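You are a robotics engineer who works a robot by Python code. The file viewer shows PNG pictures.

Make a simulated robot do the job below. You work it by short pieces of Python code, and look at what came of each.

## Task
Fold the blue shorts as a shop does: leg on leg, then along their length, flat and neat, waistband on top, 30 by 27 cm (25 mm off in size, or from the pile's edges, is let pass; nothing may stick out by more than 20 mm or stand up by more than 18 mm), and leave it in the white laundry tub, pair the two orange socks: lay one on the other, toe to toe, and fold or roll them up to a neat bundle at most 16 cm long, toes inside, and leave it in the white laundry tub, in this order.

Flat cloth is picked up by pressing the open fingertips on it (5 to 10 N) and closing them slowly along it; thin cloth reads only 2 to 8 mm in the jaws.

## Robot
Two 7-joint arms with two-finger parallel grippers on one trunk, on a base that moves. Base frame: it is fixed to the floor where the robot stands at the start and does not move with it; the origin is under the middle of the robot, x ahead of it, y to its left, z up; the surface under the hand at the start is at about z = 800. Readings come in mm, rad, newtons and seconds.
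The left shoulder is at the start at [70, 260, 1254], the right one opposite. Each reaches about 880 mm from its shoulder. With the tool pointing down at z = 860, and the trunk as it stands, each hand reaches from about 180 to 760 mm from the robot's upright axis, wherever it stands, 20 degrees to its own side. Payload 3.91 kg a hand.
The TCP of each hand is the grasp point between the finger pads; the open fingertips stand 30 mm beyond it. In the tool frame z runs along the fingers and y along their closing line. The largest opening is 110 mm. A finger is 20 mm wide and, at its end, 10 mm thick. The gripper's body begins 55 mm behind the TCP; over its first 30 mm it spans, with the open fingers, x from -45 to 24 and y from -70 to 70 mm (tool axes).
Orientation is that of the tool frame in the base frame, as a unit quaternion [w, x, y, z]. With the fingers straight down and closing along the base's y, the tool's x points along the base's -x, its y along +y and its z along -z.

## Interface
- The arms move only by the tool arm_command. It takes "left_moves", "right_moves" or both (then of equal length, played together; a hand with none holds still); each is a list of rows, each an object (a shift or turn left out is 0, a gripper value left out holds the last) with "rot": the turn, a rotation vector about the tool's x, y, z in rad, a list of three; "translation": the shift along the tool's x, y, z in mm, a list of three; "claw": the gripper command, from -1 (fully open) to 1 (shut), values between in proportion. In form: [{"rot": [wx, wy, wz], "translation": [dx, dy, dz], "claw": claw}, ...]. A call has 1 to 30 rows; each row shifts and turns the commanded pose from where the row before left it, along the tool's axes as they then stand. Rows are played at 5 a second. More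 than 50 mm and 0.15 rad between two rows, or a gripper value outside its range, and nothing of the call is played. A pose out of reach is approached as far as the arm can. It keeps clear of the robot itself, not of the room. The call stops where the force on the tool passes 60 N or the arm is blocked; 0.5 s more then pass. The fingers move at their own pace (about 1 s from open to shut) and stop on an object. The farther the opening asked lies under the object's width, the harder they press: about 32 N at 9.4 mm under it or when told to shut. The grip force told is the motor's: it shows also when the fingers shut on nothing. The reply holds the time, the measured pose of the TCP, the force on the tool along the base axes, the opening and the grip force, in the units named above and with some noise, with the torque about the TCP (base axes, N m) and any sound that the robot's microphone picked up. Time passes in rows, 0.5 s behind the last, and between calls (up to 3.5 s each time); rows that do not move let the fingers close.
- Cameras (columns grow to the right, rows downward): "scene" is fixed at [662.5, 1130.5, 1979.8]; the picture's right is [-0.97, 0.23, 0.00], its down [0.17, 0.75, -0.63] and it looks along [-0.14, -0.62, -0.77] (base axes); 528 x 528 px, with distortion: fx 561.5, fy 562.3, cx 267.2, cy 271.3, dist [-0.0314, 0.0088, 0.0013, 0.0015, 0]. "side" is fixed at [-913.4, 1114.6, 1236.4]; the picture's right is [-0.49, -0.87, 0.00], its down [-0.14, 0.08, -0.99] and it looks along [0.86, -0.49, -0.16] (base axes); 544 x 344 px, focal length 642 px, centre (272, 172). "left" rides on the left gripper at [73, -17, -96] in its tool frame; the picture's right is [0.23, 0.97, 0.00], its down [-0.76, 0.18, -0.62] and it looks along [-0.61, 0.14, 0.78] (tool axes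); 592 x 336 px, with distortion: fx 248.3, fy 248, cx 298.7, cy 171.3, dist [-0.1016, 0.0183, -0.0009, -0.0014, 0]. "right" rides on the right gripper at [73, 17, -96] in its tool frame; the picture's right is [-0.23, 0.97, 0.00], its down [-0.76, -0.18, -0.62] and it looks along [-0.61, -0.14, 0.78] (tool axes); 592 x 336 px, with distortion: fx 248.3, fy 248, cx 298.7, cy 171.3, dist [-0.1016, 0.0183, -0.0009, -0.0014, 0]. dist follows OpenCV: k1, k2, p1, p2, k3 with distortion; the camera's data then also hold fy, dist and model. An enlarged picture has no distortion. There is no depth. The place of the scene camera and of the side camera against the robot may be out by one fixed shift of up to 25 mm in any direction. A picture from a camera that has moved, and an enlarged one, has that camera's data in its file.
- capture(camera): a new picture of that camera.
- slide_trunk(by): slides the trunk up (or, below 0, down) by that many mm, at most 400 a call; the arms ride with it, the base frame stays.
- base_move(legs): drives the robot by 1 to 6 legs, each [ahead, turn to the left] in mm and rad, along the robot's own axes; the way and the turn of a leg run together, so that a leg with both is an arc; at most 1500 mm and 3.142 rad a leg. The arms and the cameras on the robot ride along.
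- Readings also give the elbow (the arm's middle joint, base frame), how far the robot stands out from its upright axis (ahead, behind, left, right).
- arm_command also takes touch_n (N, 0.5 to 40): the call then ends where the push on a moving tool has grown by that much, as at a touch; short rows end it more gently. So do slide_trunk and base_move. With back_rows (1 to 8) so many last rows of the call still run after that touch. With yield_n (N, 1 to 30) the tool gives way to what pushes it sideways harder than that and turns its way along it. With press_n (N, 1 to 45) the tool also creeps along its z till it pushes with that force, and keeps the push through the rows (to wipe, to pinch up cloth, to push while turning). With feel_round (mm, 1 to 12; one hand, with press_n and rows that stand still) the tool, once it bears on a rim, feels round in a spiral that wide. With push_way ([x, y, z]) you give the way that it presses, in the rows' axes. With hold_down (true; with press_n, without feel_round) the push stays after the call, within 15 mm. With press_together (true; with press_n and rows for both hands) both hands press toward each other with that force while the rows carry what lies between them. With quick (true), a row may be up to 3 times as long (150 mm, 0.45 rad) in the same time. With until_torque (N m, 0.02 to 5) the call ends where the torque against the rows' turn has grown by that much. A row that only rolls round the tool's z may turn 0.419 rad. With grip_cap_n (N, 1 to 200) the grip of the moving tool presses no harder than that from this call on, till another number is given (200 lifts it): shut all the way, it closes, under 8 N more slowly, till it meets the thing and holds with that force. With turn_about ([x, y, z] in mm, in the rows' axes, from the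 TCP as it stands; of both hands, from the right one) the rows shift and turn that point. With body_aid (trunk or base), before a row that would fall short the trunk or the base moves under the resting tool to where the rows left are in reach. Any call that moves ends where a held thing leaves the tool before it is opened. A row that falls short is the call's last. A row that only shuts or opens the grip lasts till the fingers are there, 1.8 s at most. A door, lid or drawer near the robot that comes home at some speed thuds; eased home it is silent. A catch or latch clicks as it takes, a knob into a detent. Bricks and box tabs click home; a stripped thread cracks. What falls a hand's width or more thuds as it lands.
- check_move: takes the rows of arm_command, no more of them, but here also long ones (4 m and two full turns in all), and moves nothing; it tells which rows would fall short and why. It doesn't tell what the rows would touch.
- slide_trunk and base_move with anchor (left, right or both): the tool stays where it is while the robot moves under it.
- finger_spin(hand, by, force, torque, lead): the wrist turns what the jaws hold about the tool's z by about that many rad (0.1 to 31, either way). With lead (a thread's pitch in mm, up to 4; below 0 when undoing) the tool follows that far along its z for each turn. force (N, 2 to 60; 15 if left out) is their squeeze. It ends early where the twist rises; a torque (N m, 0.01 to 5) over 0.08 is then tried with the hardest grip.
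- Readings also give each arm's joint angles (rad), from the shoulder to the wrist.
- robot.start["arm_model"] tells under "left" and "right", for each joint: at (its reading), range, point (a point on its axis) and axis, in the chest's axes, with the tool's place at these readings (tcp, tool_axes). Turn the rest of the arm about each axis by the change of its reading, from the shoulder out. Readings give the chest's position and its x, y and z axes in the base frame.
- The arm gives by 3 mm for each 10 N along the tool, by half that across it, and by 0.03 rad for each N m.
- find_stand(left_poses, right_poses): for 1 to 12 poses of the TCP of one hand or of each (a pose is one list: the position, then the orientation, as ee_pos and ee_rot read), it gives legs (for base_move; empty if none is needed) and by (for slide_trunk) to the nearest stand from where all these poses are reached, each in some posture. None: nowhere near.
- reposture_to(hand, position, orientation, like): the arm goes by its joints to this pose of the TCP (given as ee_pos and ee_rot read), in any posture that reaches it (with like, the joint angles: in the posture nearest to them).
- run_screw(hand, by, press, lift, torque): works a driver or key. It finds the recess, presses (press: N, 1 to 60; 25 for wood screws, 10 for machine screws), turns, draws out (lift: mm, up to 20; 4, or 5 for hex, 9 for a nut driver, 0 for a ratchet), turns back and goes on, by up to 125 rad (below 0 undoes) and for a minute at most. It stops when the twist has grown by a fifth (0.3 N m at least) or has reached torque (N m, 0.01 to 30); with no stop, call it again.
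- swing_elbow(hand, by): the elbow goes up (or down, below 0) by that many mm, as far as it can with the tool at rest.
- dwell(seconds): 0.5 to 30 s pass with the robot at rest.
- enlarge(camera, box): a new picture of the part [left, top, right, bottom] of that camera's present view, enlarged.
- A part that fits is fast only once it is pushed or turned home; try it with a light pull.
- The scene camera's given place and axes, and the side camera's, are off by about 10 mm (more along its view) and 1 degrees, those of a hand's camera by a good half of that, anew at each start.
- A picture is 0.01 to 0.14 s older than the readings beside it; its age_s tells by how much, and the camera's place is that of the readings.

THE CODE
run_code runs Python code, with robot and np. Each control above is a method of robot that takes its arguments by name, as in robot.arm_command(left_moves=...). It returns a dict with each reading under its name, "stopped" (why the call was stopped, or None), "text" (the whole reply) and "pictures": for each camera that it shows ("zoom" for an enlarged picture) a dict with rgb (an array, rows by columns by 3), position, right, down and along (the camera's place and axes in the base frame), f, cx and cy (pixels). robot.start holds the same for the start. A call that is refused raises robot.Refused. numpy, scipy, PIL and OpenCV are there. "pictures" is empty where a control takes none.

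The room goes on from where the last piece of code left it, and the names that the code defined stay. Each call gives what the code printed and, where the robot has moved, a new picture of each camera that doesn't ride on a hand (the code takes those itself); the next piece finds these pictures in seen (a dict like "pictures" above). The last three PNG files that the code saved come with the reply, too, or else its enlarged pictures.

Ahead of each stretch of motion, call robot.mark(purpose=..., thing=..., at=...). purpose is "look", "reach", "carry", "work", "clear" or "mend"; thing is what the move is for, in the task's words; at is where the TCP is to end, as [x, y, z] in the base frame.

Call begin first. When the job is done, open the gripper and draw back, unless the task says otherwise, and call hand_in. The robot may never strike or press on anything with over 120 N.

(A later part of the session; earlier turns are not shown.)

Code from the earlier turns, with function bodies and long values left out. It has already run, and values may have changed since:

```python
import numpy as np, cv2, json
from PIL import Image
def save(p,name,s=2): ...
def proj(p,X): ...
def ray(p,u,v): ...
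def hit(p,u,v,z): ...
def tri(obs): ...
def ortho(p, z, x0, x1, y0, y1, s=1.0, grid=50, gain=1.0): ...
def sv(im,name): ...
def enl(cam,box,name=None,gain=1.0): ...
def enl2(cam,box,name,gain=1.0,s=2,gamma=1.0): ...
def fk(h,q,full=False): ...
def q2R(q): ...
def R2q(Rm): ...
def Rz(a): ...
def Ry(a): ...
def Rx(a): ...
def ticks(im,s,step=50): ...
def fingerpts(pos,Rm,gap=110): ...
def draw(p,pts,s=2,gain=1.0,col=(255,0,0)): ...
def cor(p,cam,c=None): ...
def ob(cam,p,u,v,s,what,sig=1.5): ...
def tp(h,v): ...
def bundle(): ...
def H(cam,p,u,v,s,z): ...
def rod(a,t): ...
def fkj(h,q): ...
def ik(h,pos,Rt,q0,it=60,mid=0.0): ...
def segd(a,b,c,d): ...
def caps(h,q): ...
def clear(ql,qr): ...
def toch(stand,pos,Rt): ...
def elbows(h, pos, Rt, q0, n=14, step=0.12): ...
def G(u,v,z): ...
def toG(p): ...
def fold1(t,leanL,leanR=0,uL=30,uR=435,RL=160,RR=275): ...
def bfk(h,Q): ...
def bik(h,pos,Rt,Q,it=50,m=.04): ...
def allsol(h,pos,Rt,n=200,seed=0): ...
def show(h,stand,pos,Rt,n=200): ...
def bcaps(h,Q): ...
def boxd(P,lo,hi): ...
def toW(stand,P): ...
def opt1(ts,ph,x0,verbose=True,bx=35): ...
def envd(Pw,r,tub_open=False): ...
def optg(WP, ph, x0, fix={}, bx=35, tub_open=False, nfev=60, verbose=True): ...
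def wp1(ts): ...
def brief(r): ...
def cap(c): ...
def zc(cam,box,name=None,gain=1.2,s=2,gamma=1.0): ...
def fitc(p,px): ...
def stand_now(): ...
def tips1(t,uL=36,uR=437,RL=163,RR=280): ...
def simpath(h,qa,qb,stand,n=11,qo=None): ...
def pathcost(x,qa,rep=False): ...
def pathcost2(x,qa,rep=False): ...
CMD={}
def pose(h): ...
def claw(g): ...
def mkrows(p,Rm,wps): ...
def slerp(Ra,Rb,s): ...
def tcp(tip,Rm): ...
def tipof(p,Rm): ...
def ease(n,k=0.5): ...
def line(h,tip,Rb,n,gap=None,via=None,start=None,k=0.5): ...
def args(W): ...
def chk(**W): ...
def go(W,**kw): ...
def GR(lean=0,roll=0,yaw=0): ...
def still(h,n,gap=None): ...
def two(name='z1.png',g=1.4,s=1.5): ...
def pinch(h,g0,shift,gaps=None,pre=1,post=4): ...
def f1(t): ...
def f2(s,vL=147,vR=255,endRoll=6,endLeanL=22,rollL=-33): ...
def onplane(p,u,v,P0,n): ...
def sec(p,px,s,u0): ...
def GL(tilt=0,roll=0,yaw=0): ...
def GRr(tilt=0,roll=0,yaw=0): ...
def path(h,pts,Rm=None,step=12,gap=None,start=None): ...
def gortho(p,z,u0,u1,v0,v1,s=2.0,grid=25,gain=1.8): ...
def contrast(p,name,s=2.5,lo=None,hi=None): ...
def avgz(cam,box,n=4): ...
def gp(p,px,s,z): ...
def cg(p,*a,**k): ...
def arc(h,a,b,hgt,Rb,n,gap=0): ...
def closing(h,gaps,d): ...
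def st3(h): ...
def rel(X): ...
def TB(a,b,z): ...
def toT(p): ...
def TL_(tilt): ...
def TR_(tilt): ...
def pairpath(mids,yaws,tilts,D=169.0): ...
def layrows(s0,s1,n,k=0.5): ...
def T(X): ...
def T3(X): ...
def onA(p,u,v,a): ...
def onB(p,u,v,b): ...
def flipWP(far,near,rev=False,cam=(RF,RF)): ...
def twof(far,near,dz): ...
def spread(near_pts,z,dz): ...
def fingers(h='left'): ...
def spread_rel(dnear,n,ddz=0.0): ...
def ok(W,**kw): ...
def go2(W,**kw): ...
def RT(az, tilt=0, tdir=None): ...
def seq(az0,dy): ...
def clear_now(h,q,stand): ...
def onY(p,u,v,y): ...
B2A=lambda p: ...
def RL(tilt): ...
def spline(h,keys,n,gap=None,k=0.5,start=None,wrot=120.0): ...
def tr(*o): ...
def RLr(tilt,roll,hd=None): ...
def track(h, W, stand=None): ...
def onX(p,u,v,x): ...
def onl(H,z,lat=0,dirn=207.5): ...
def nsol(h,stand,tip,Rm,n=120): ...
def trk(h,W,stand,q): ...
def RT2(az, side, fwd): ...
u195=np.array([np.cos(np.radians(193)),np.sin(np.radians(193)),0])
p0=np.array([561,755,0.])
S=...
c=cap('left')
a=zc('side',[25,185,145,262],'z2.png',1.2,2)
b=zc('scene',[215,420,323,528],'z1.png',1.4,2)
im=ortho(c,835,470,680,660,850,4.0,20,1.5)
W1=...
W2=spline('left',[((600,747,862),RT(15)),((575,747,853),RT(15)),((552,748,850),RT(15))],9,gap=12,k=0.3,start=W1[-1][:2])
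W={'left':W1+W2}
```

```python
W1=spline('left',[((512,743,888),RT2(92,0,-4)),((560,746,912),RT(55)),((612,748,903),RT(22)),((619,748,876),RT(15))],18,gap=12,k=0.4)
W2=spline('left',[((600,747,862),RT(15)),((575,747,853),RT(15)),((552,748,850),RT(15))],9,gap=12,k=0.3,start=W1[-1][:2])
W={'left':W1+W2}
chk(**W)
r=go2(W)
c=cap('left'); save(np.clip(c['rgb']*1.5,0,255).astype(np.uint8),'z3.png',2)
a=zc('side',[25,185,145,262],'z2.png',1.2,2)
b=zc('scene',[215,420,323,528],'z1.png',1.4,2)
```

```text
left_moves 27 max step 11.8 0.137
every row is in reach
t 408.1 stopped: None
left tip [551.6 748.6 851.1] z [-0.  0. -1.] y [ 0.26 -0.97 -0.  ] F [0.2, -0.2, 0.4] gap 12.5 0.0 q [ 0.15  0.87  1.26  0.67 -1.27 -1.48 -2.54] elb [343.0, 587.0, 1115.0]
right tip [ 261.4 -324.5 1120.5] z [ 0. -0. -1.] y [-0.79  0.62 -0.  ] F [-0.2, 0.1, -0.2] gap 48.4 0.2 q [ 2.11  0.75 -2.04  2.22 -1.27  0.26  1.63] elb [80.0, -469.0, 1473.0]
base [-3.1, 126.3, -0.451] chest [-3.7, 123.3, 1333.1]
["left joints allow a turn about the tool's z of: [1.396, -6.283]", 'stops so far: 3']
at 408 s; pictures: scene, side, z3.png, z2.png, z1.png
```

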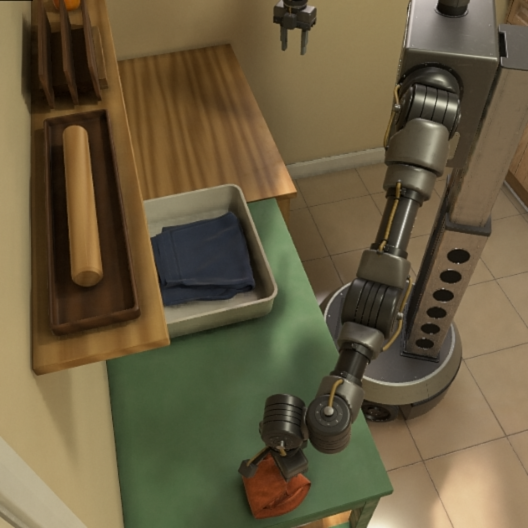

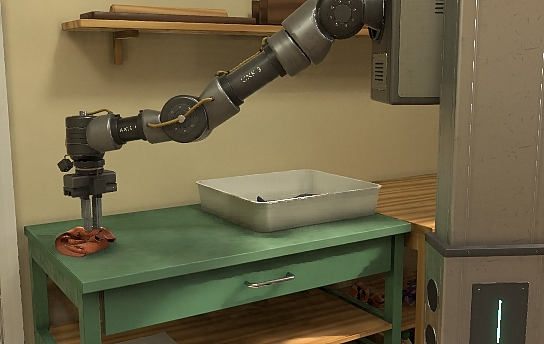

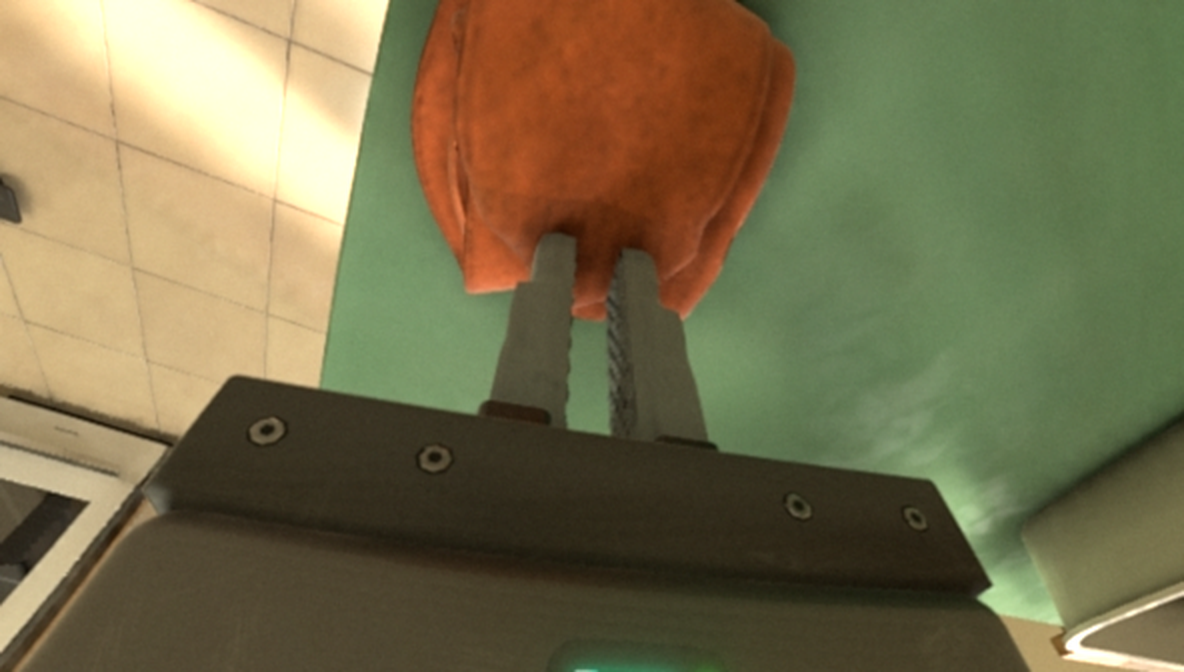

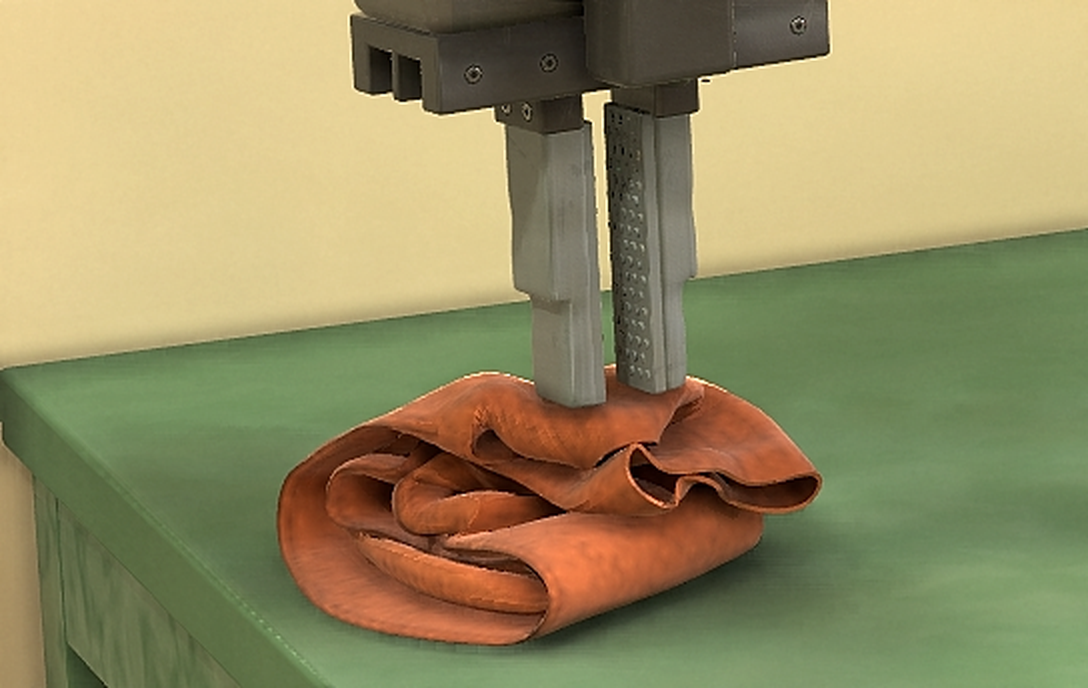

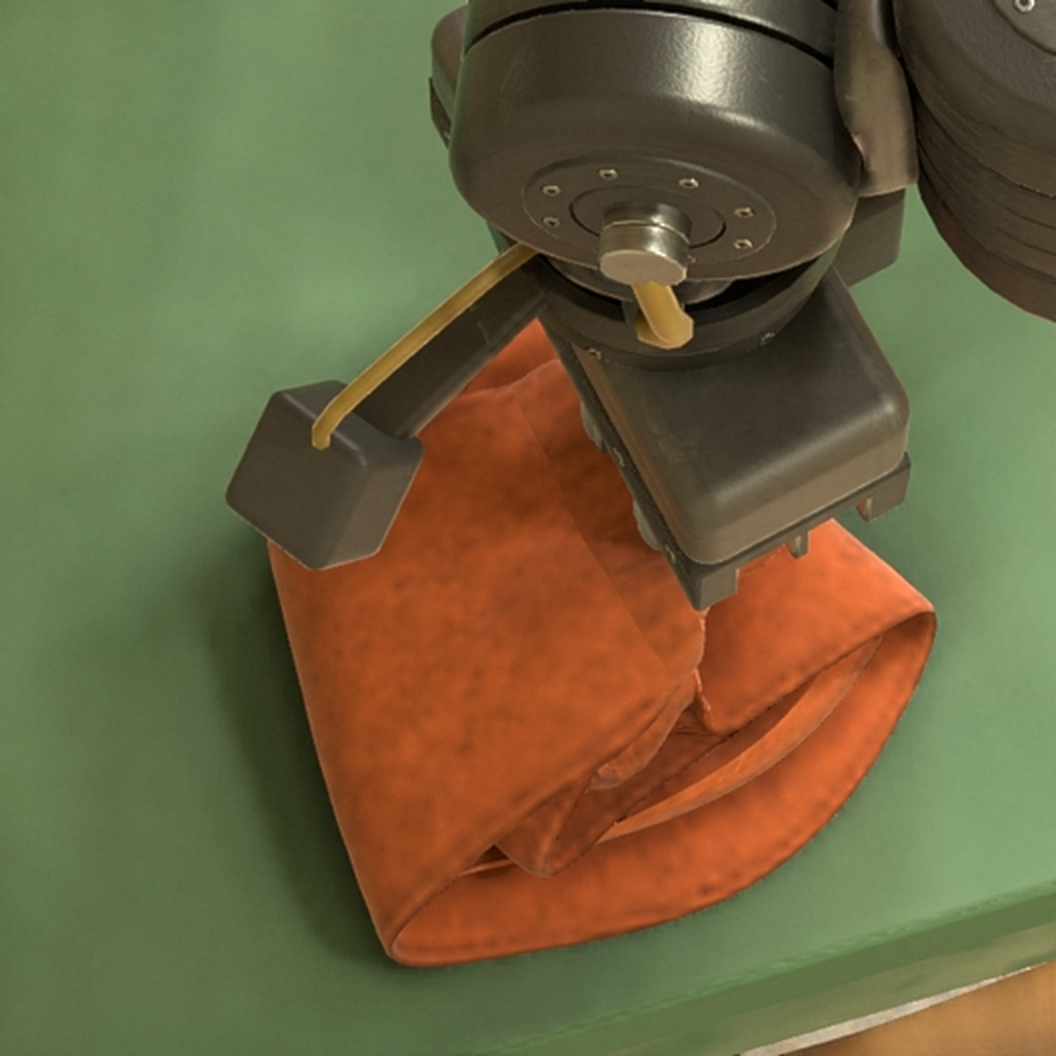

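```python
W1=spline('left',[((545,747,845),RT(15)),((540,746,841),RT(15))],3,gap=12,k=0.2)
W={'left':W1}
r=go2(W)
robot.mark(purpose='reach',thing='orange sock bundle',at=[579,754,832])
W2=spline('left',[((541,746,862),RT(15)),((560,750,878),RT(15)),((578,754,872),RT(15))],8,k=0.4)
gs=[12,12,20,45,70,95,110,110]
W={'left':[(p,R,g) for (p,R,_),g in zip(W2,gs)]}
r=go2(W)
c=cap('left'); save(np.clip(c['rgb']*1.5,0,255).astype(np.uint8),'z3.png',2)
a=zc('side',[25,185,145,262],'z2.png',1.2,2)
b=zc('scene',[215,420,323,528],'z1.png',1.4,2)
print(fingers())
```

```text
t 409.2 stopped: None
left tip [539.5 746.  842.9] z [-0.  0. -1.] y [ 0.26 -0.97 -0.  ] F [0.0, 0.3, 0.4] gap 12.5 0.1 q [ 0.12  0.84  1.29  0.7  -1.32 -1.48 -2.51] elb [334.0, 585.0, 1106.0]
right tip [ 261.5 -324.7 1120.4] z [ 0. -0. -1.] y [-0.79  0.62 -0.  ] F [0.0, -0.1, -0.2] gap 48.4 0.0 q [ 2.11  0.75 -2.04  2.22 -1.27  0.26  1.63] elb [80.0, -469.0, 1473.0]
base [-3.1, 126.3, -0.451] chest [-3.5, 123.2, 1333.1]
["left joints allow a turn about the tool's z of: [1.571, -6.283]", 'stops so far: 3']
t 411.4 stopped: None
left tip [578.2 754.5 873.3] z [-0.01  0.   -1.  ] y [ 0.26 -0.97 -0.  ] F [-0.1, 0.2, 0.4] gap 110.0 0.1 q [ 0.24  0.91  1.21  0.62 -1.12 -1.53 -2.67] elb [363.0, 587.0, 1133.0]
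right tip [ 261.6 -324.6 1120.4] z [ 0. -0. -1.] y [-0.79  0.62 -0.  ] F [-0.2, -0.1, -0.6] gap 48.4 0.1 q [ 2.11  0.75 -2.04  2.22 -1.27  0.26  1.63] elb [80.0, -469.0, 1474.0]
base [-3.1, 126.3, -0.451] chest [-3.5, 123.3, 1334.0]
["left joints allow a turn about the tool's z of: [0.524, -6.283]", 'stops so far: 3']
(array([593.55052193, 696.49171815, 873.01646358]), array([562.86167652, 812.49978435, 873.5850953 ]))
at 411 s; pictures: scene, side, z3.png, z2.png, z1.png
```

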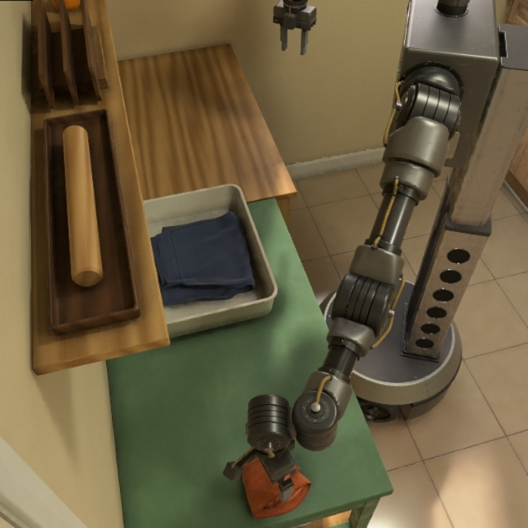

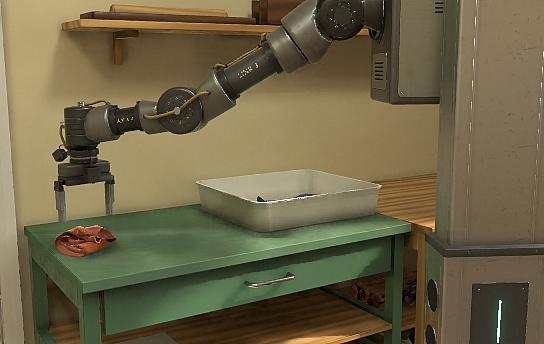

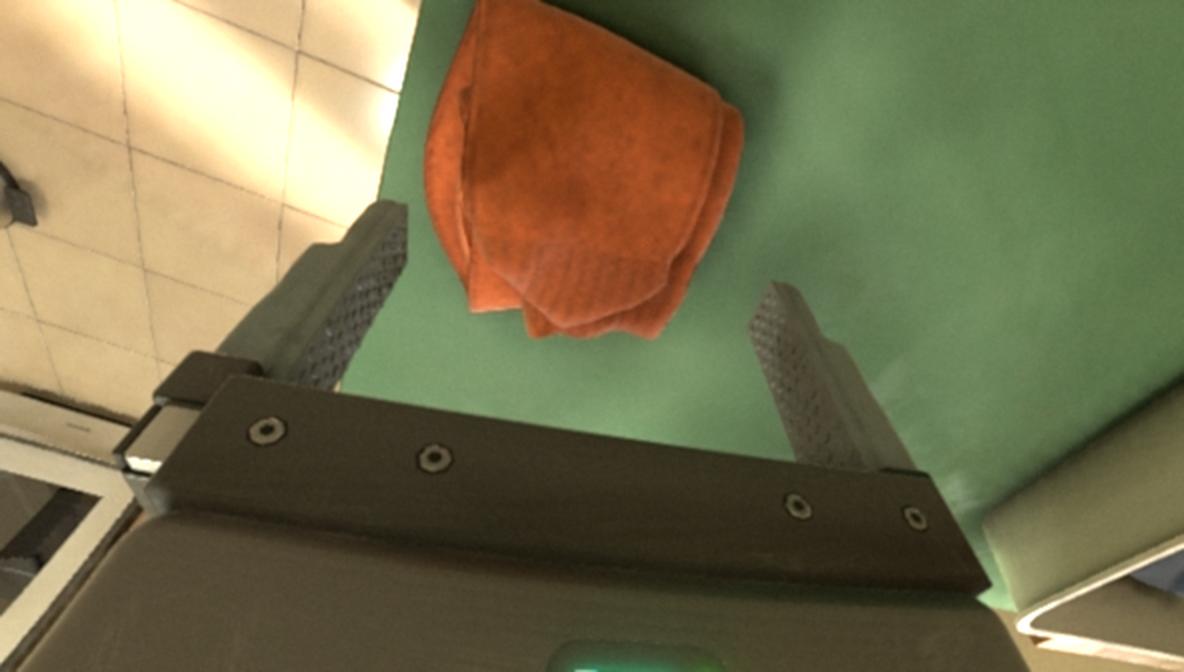

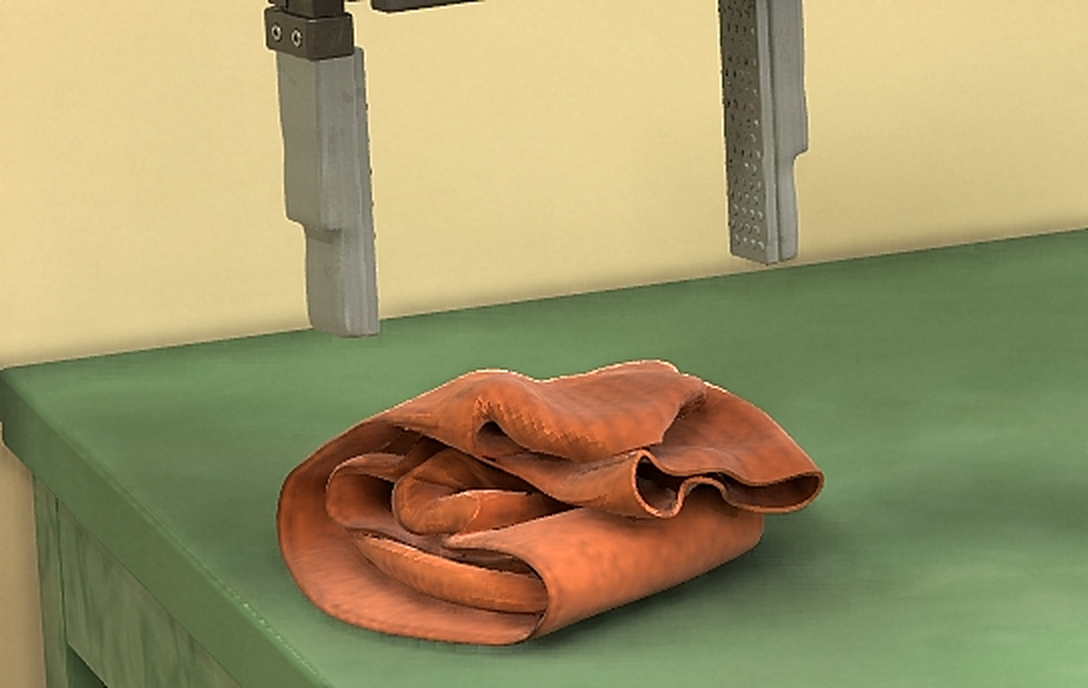

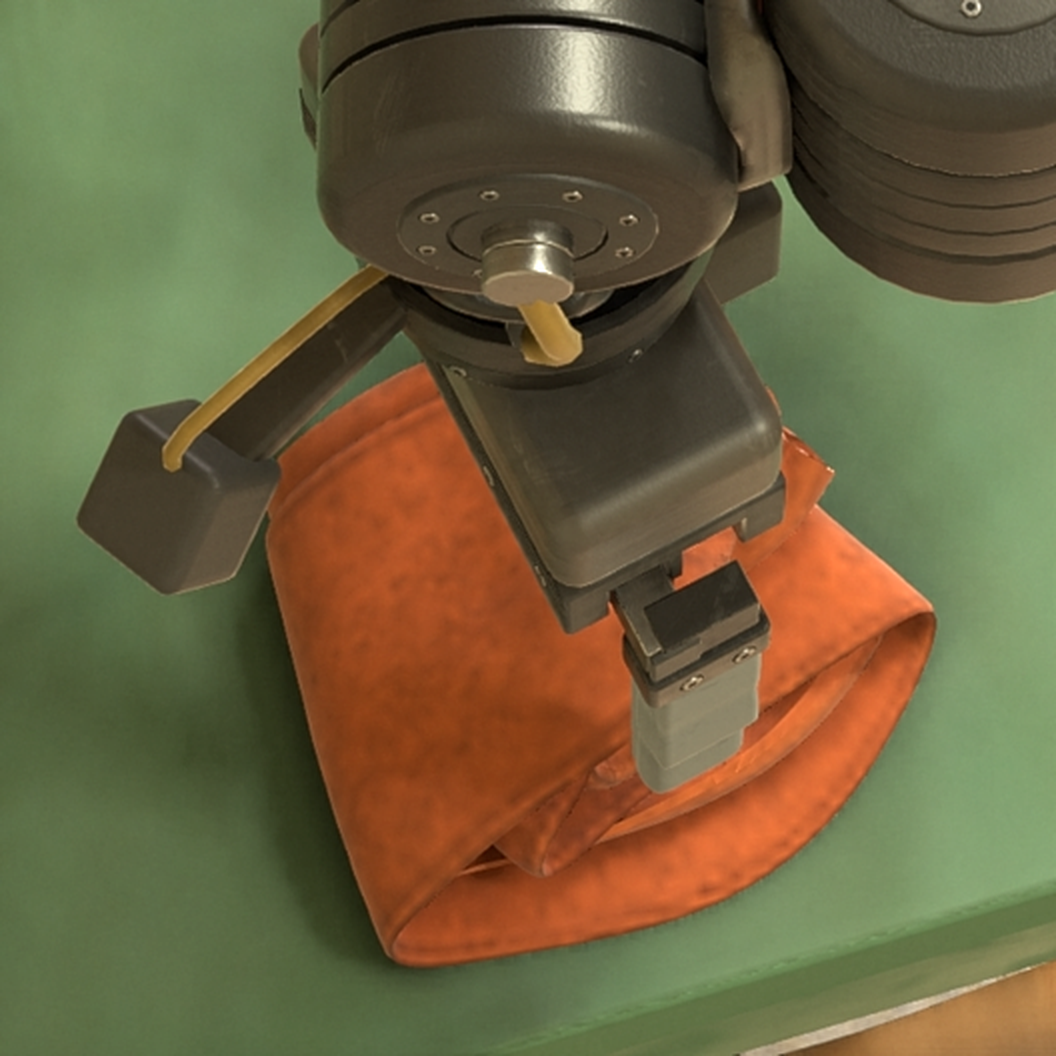

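```python
im=ortho(c,835,470,680,660,850,4.0,20,1.6); Image.fromarray(im).save('z1.png')
im=ortho(c,803,470,680,660,850,4.0,20,1.6); Image.fromarray(im).save('z2.png')
print('inner edge', [np.round(hit(b,u/2,v/2,z)) for u,v,z in ((425,362,835),(425,362,842),(330,410,830))])
print('inner edge hand', [np.round(hit(c,u/2,v/2,z)) for u,v,z in ((722,215,835),(722,215,842),(700,262,835),(742,140,830),(660,337,826))])
print('heel', [np.round(hit(c,u/2,v/2,802)) for u,v in ((425,170),(430,130),(440,235))])
```

```text
inner edge [array([593., 708., 835.]), array([594., 711., 842.]), array([615., 712., 830.])]
inner edge hand [array([600., 713., 835.]), array([602., 717., 842.]), array([580., 709., 835.]), array([624., 722., 830.]), array([535., 698., 826.])]
heel [array([549., 819., 802.]), array([566., 822., 802.]), array([523., 805., 802.])]
at 411 s; pictures: z1.png, z2.png
```

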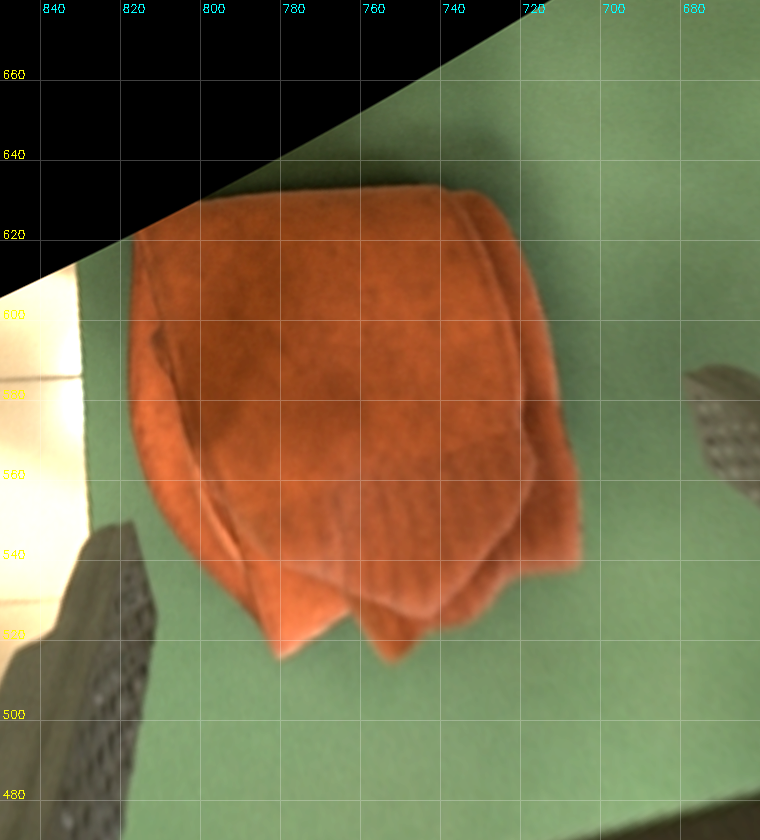

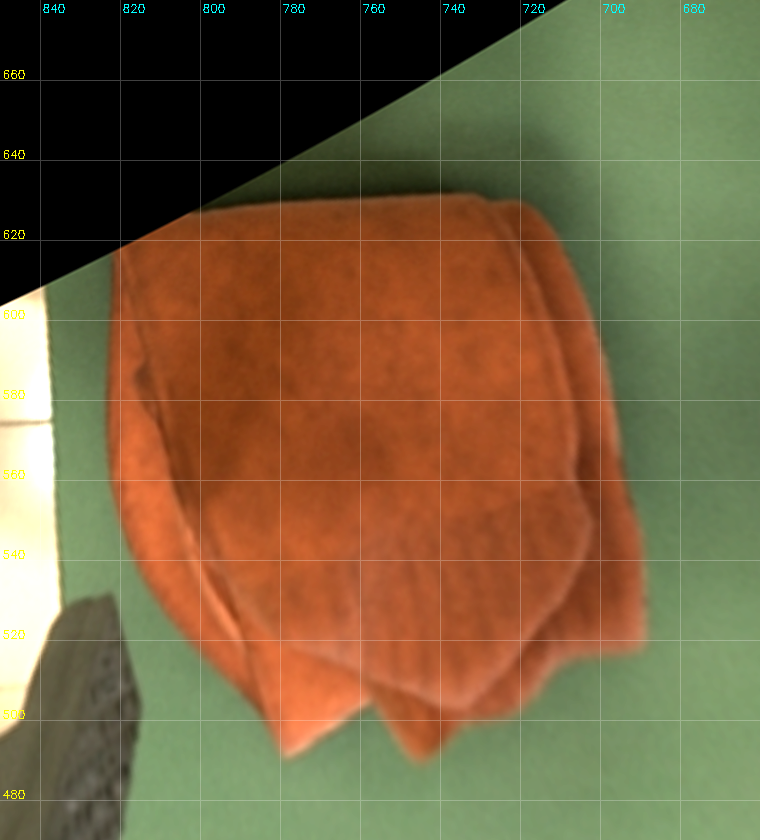

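```python
Rg=RT(15,8,15)
W1=spline('left',[((577,758,848),RT(15,4,15)),((576,761,826),RT(15,7,15)),((574,768,809),Rg),((574,768.5,802.5),Rg)],10,gap=110,k=0.4)
r=go2({'left':W1})
print(fingers())
c=cap('left'); save(np.clip(c['rgb']*1.5,0,255).astype(np.uint8),'z3.png',2)
a=zc('side',[25,185,145,262],'z2.png',1.2,2)
```

```text
t 413.8 stopped: None
left tip [574.  769.3 804.5] z [ 0.13  0.04 -0.99] y [ 0.26 -0.97 -0.  ] F [-0.1, 0.6, 0.3] gap 110.0 0.1 q [ 0.06  0.91  1.02  0.53 -0.97 -1.04 -2.7 ] elb [334.0, 598.0, 1122.0]
right tip [ 261.6 -324.6 1120.4] z [ 0. -0. -1.] y [-0.79  0.62 -0.  ] F [0.0, 0.3, 0.2] gap 48.4 0.1 q [ 2.11  0.75 -2.04  2.22 -1.27  0.26  1.63] elb [80.0, -469.0, 1474.0]
base [-3.1, 126.3, -0.449] chest [-3.4, 123.2, 1333.5]
["left joints allow a turn about the tool's z of: [1.745, -6.283]", 'stops so far: 3']
(array([589.38459266, 711.27010774, 804.16144561]), array([558.56606253, 827.24363612, 804.76054   ]))
at 414 s; pictures: scene, side, z3.png, z2.png
```

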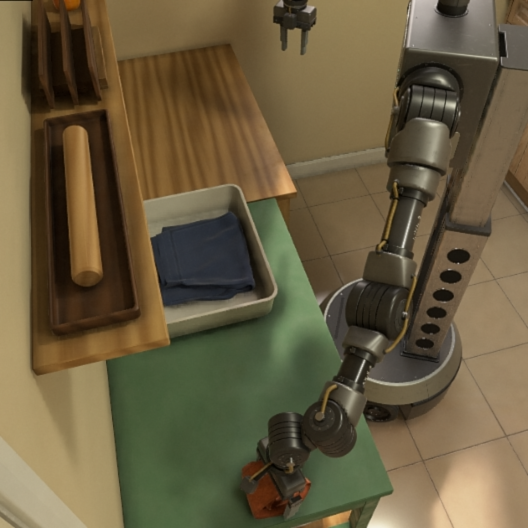

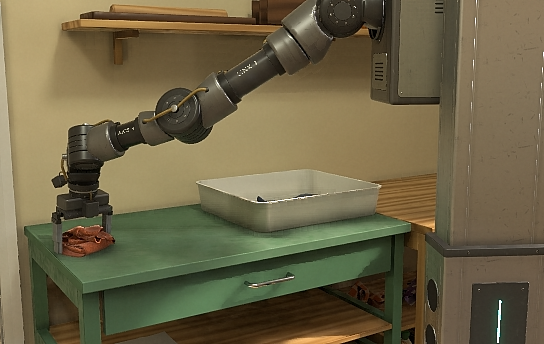

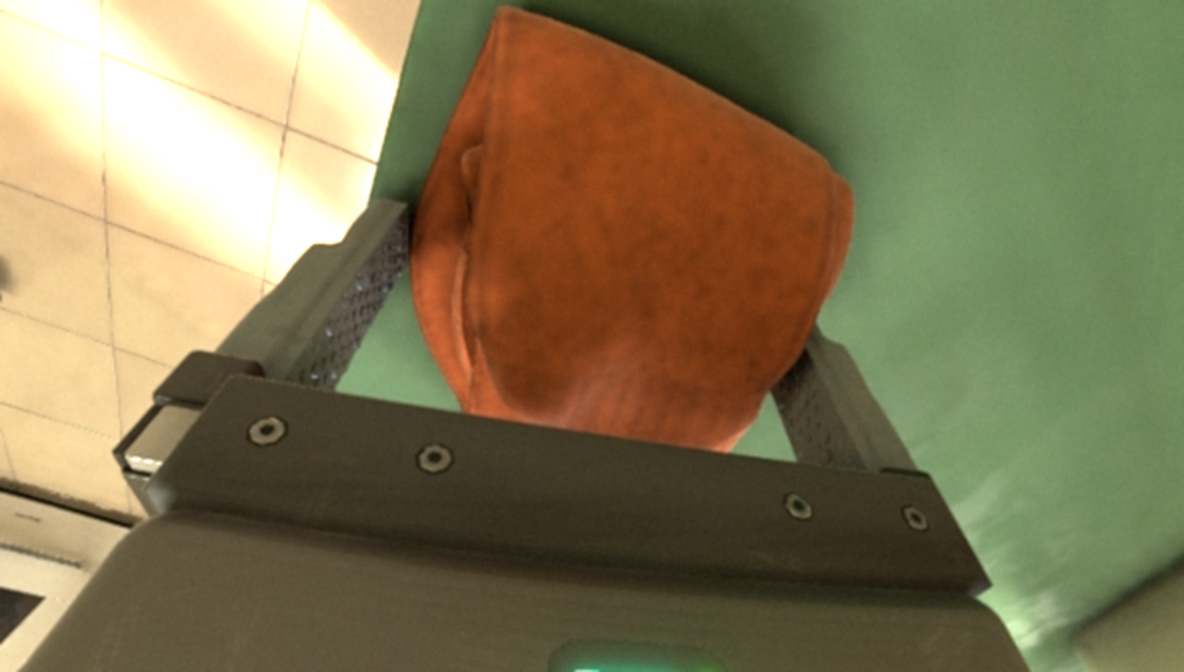

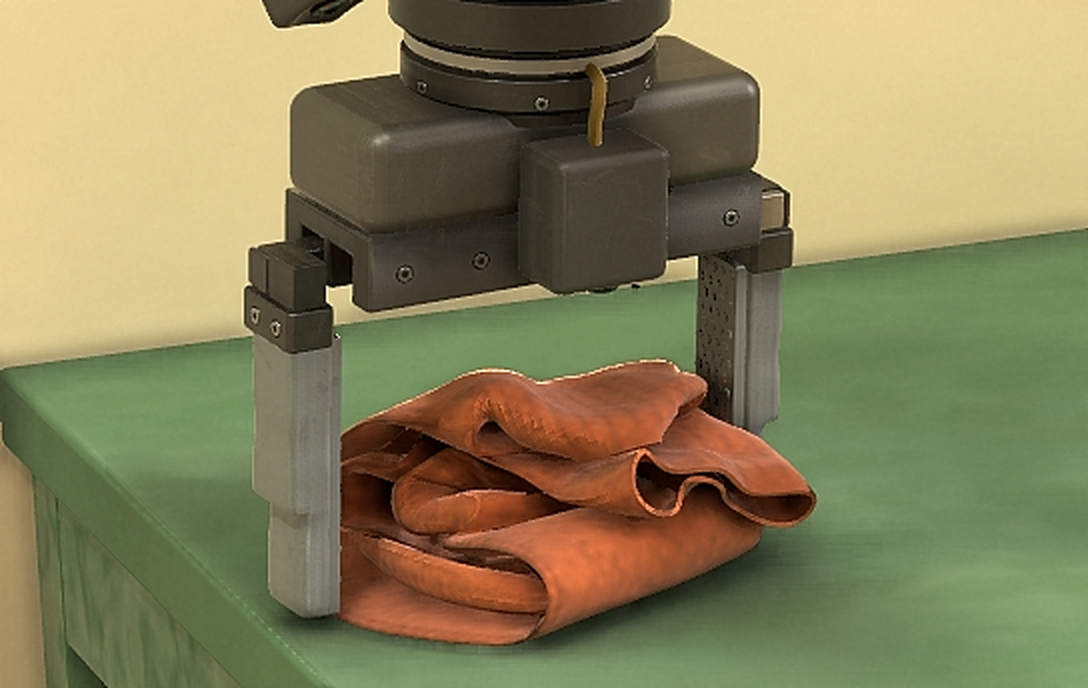

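```python
p_,R_=CMD['left']; yv=R_[:,1]
gaps=[110,103,96,89,82,75,68,62,62]
W={'left':[(p_+np.array([0,0,-2.7])+yv*(110-g)*0.18,R_,g) for g in gaps[:-1]]}
r=go2(W)
c=cap('left'); save(np.clip(c['rgb']*1.5,0,255).astype(np.uint8),'z3.png',2)
a=zc('side',[25,185,145,262],'z2.png',1.2,2)
b=zc('scene',[215,420,323,528],'z1.png',1.4,2)
```

```text
t 415.8 stopped: None
left tip [576.2 762.1 803. ] z [ 0.13  0.04 -0.99] y [ 0.26 -0.97 -0.01] F [-1.5, 3.4, 4.5] gap 62.8 2.4 q [ 0.06  0.88  1.01  0.58 -0.98 -1.05 -2.66] elb [332.0, 594.0, 1116.0]
right tip [ 261.1 -324.7 1120.4] z [ 0. -0. -1.] y [-0.79  0.62 -0.  ] F [-0.1, 0.1, -0.2] gap 48.4 0.1 q [ 2.11  0.75 -2.04  2.22 -1.27  0.26  1.63] elb [80.0, -469.0, 1474.0]
base [-3.1, 126.3, -0.449] chest [-4.1, 123.1, 1333.5]
["left joints allow a turn about the tool's z of: [1.745, -6.283]", 'stops so far: 3']
at 418 s; pictures: scene, side, z3.png, z2.png, z1.png
```

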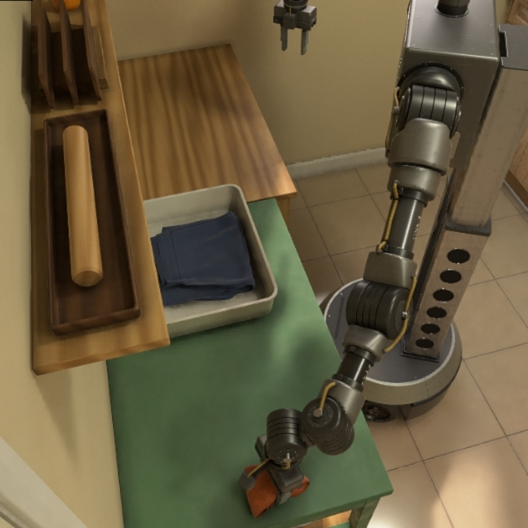

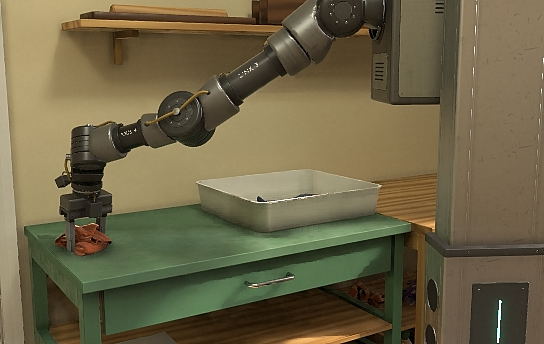

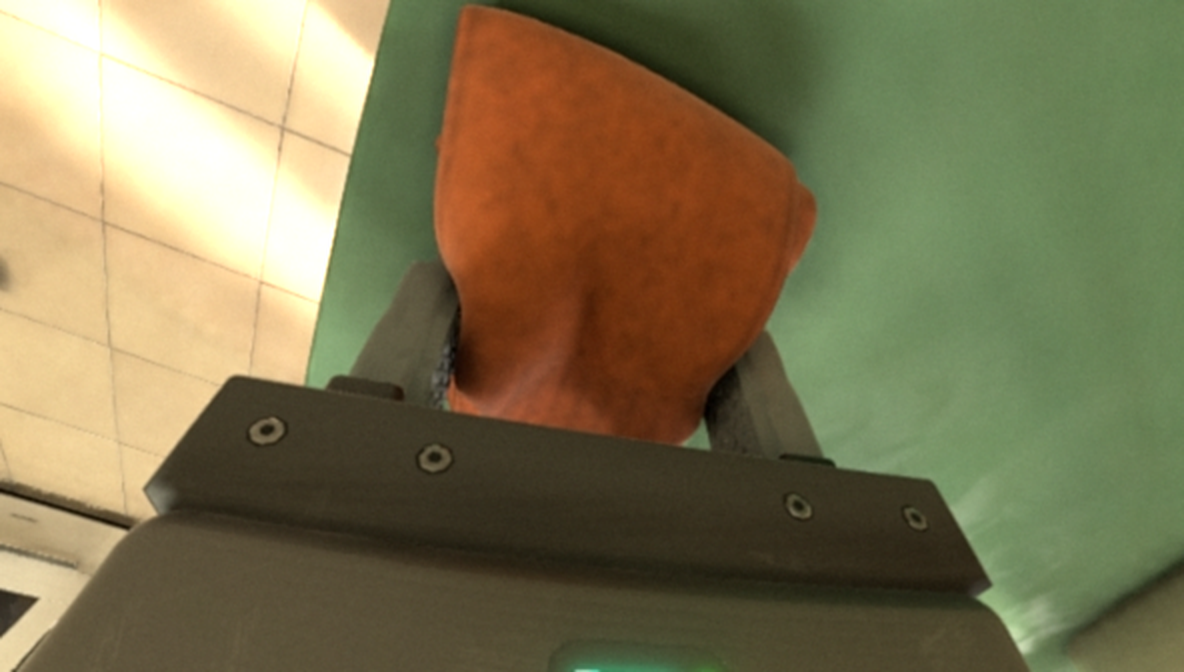

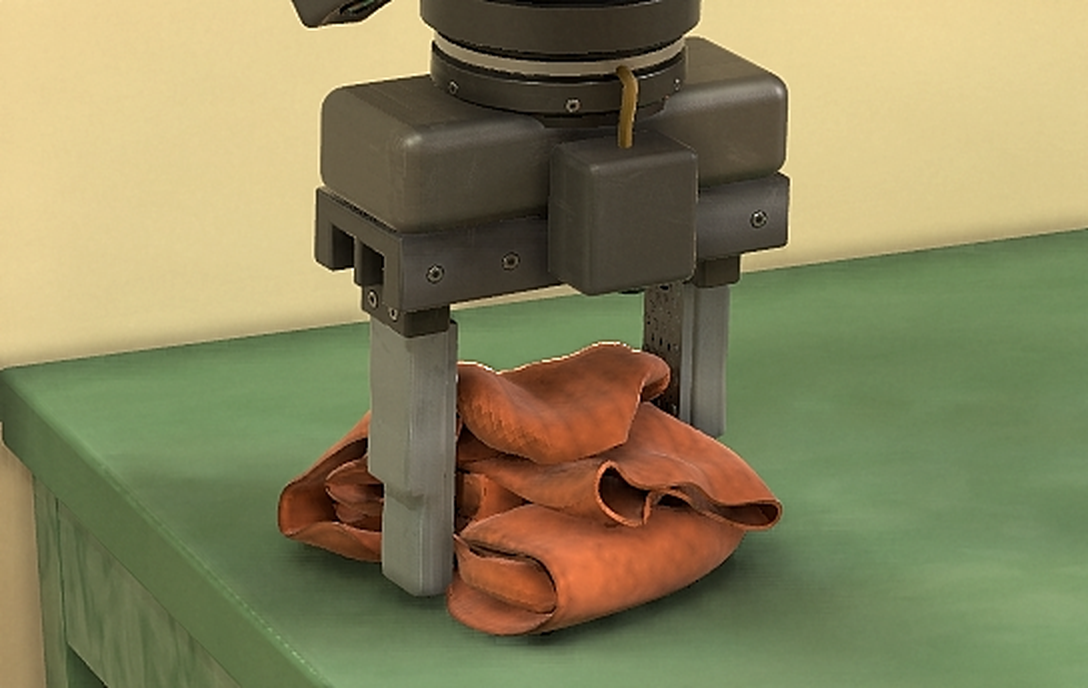

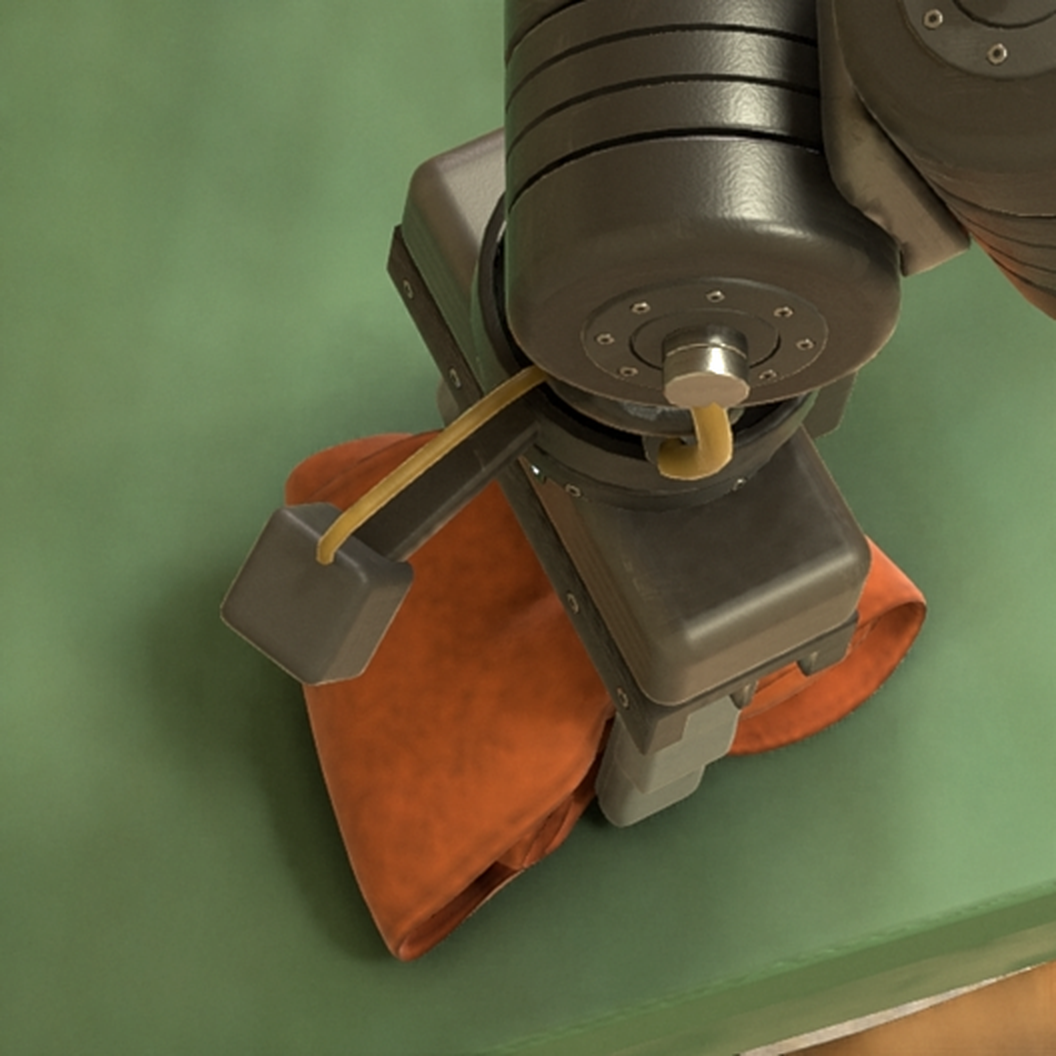

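```python
robot.mark(purpose='carry',thing='orange sock bundle, into the white laundry tub',at=[731,235,858])
p_,R_=CMD['left']
W={'left':[(p_+np.array([0,0,1.5]),R_,57),(p_+np.array([0,0,2.0]),R_,52),(p_+np.array([0,0,2.2]),R_,52)]}
W['left']+=line('left',(574,752,850),Rg,7,gap=52,start=W['left'][-1][:2],k=0.6)
r=go2(W)
c=cap('left'); save(np.clip(c['rgb']*1.5,0,255).astype(np.uint8),'z3.png',2)
a=zc('side',[25,175,145,252],'z2.png',1.2,2)
t=zc('side',[235,175,325,215],'z1.png',1.5,2)
```

```text
t 420.9 stopped: None
left tip [574.5 752.3 851.2] z [ 0.13  0.03 -0.99] y [ 0.26 -0.97 -0.  ] F [-0.4, 0.2, 0.3] gap 48.8 0.2 q [ 0.06  0.89  1.12  0.72 -1.28 -1.19 -2.41] elb [330.0, 598.0, 1119.0]
right tip [ 261.6 -324.6 1120.4] z [ 0. -0. -1.] y [-0.79  0.62 -0.  ] F [-0.5, -0.1, -0.2] gap 48.4 0.0 q [ 2.11  0.75 -2.04  2.22 -1.27  0.26  1.63] elb [80.0, -469.0, 1474.0]
base [-3.1, 126.3, -0.451] chest [-3.4, 123.2, 1333.5]
["left joints allow a turn about the tool's z of: [1.571, -6.283]", 'stops so far: 3']
at 422 s; pictures: scene, side, z3.png, z2.png, z1.png
```

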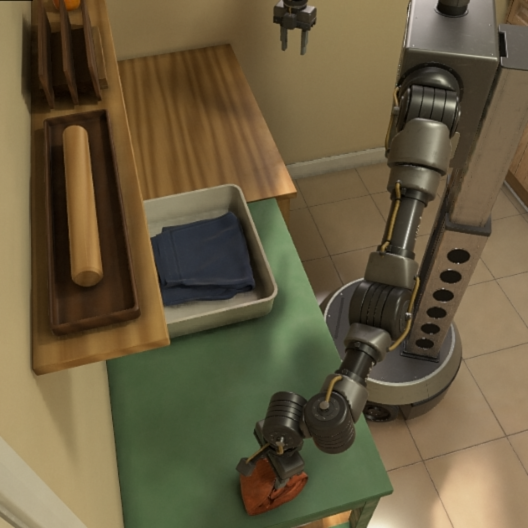

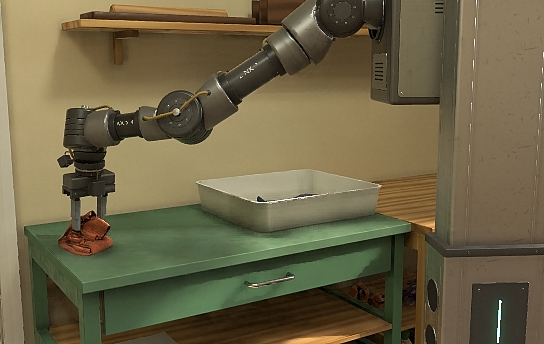

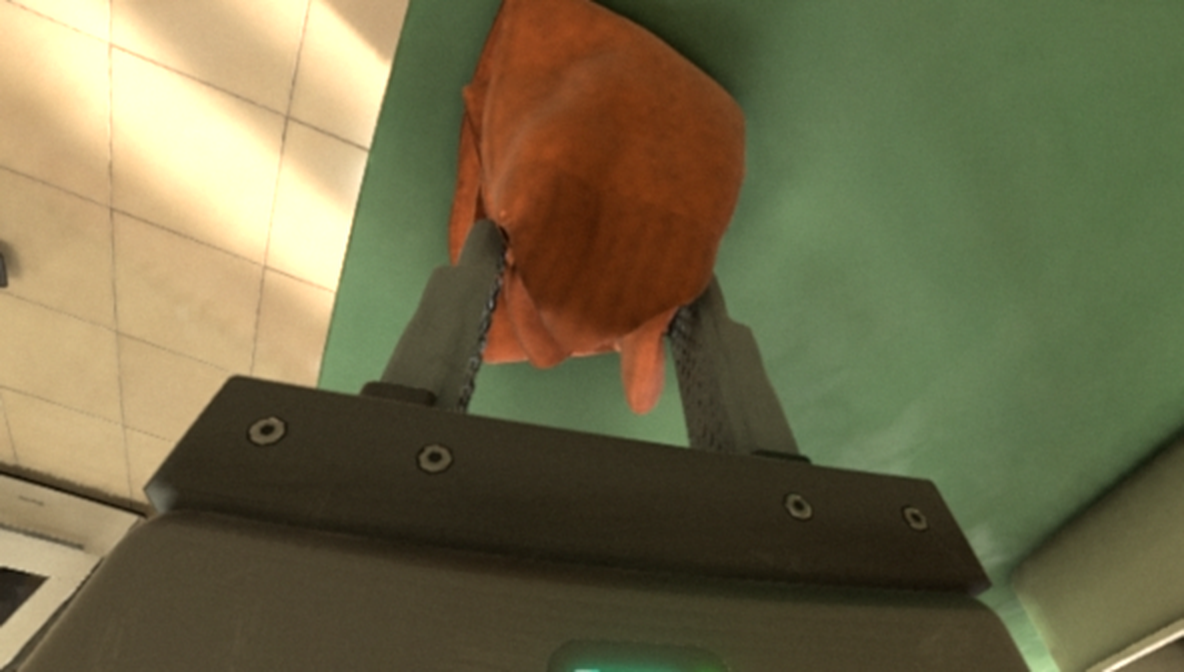

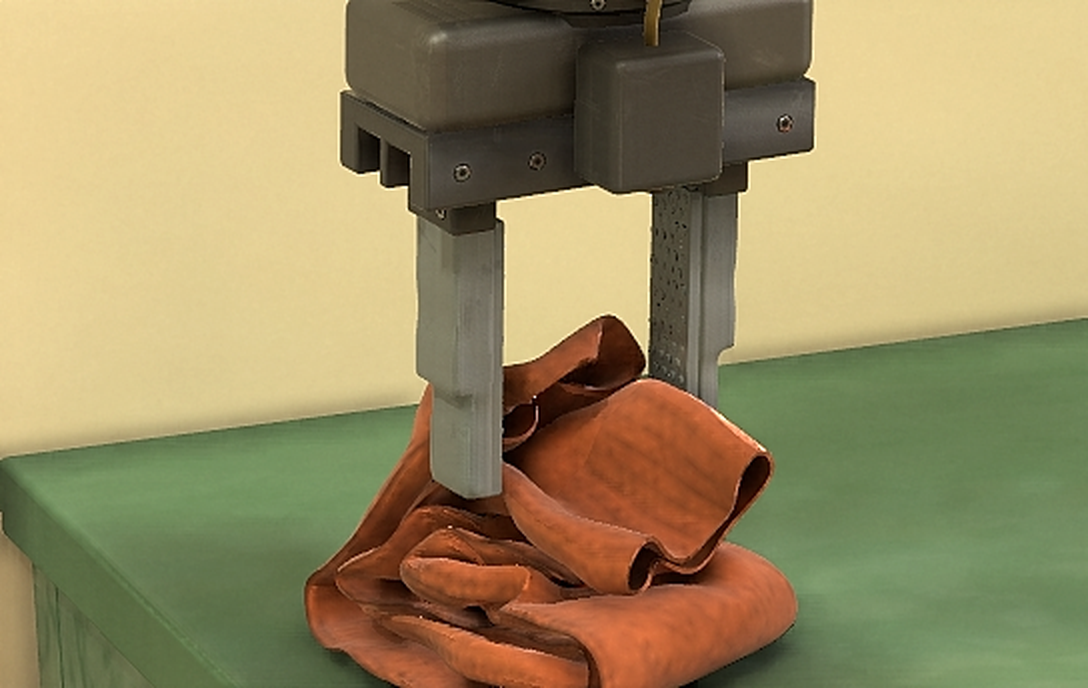

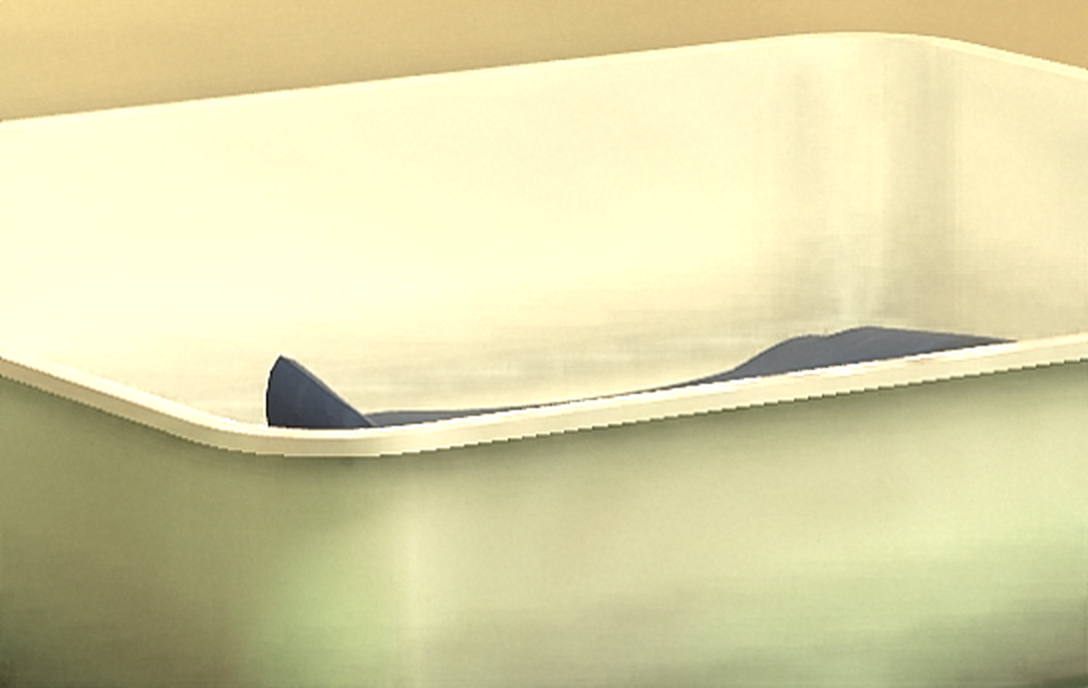

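```python
a=zc('side',[25,190,145,267],'z2.png',1.2,2)
b=zc('scene',[215,420,323,528],'z1.png',1.4,2)
im=ortho(c,803,470,680,660,850,4.0,20,1.6); Image.fromarray(im).save('z3.png')
print(fingers())
```

```text
(array([582.14354194, 723.95963817, 851.13576033]), array([566.83229931, 780.73114323, 851.18117264]))
at 422 s; pictures: z2.png, z1.png, z3.png
```

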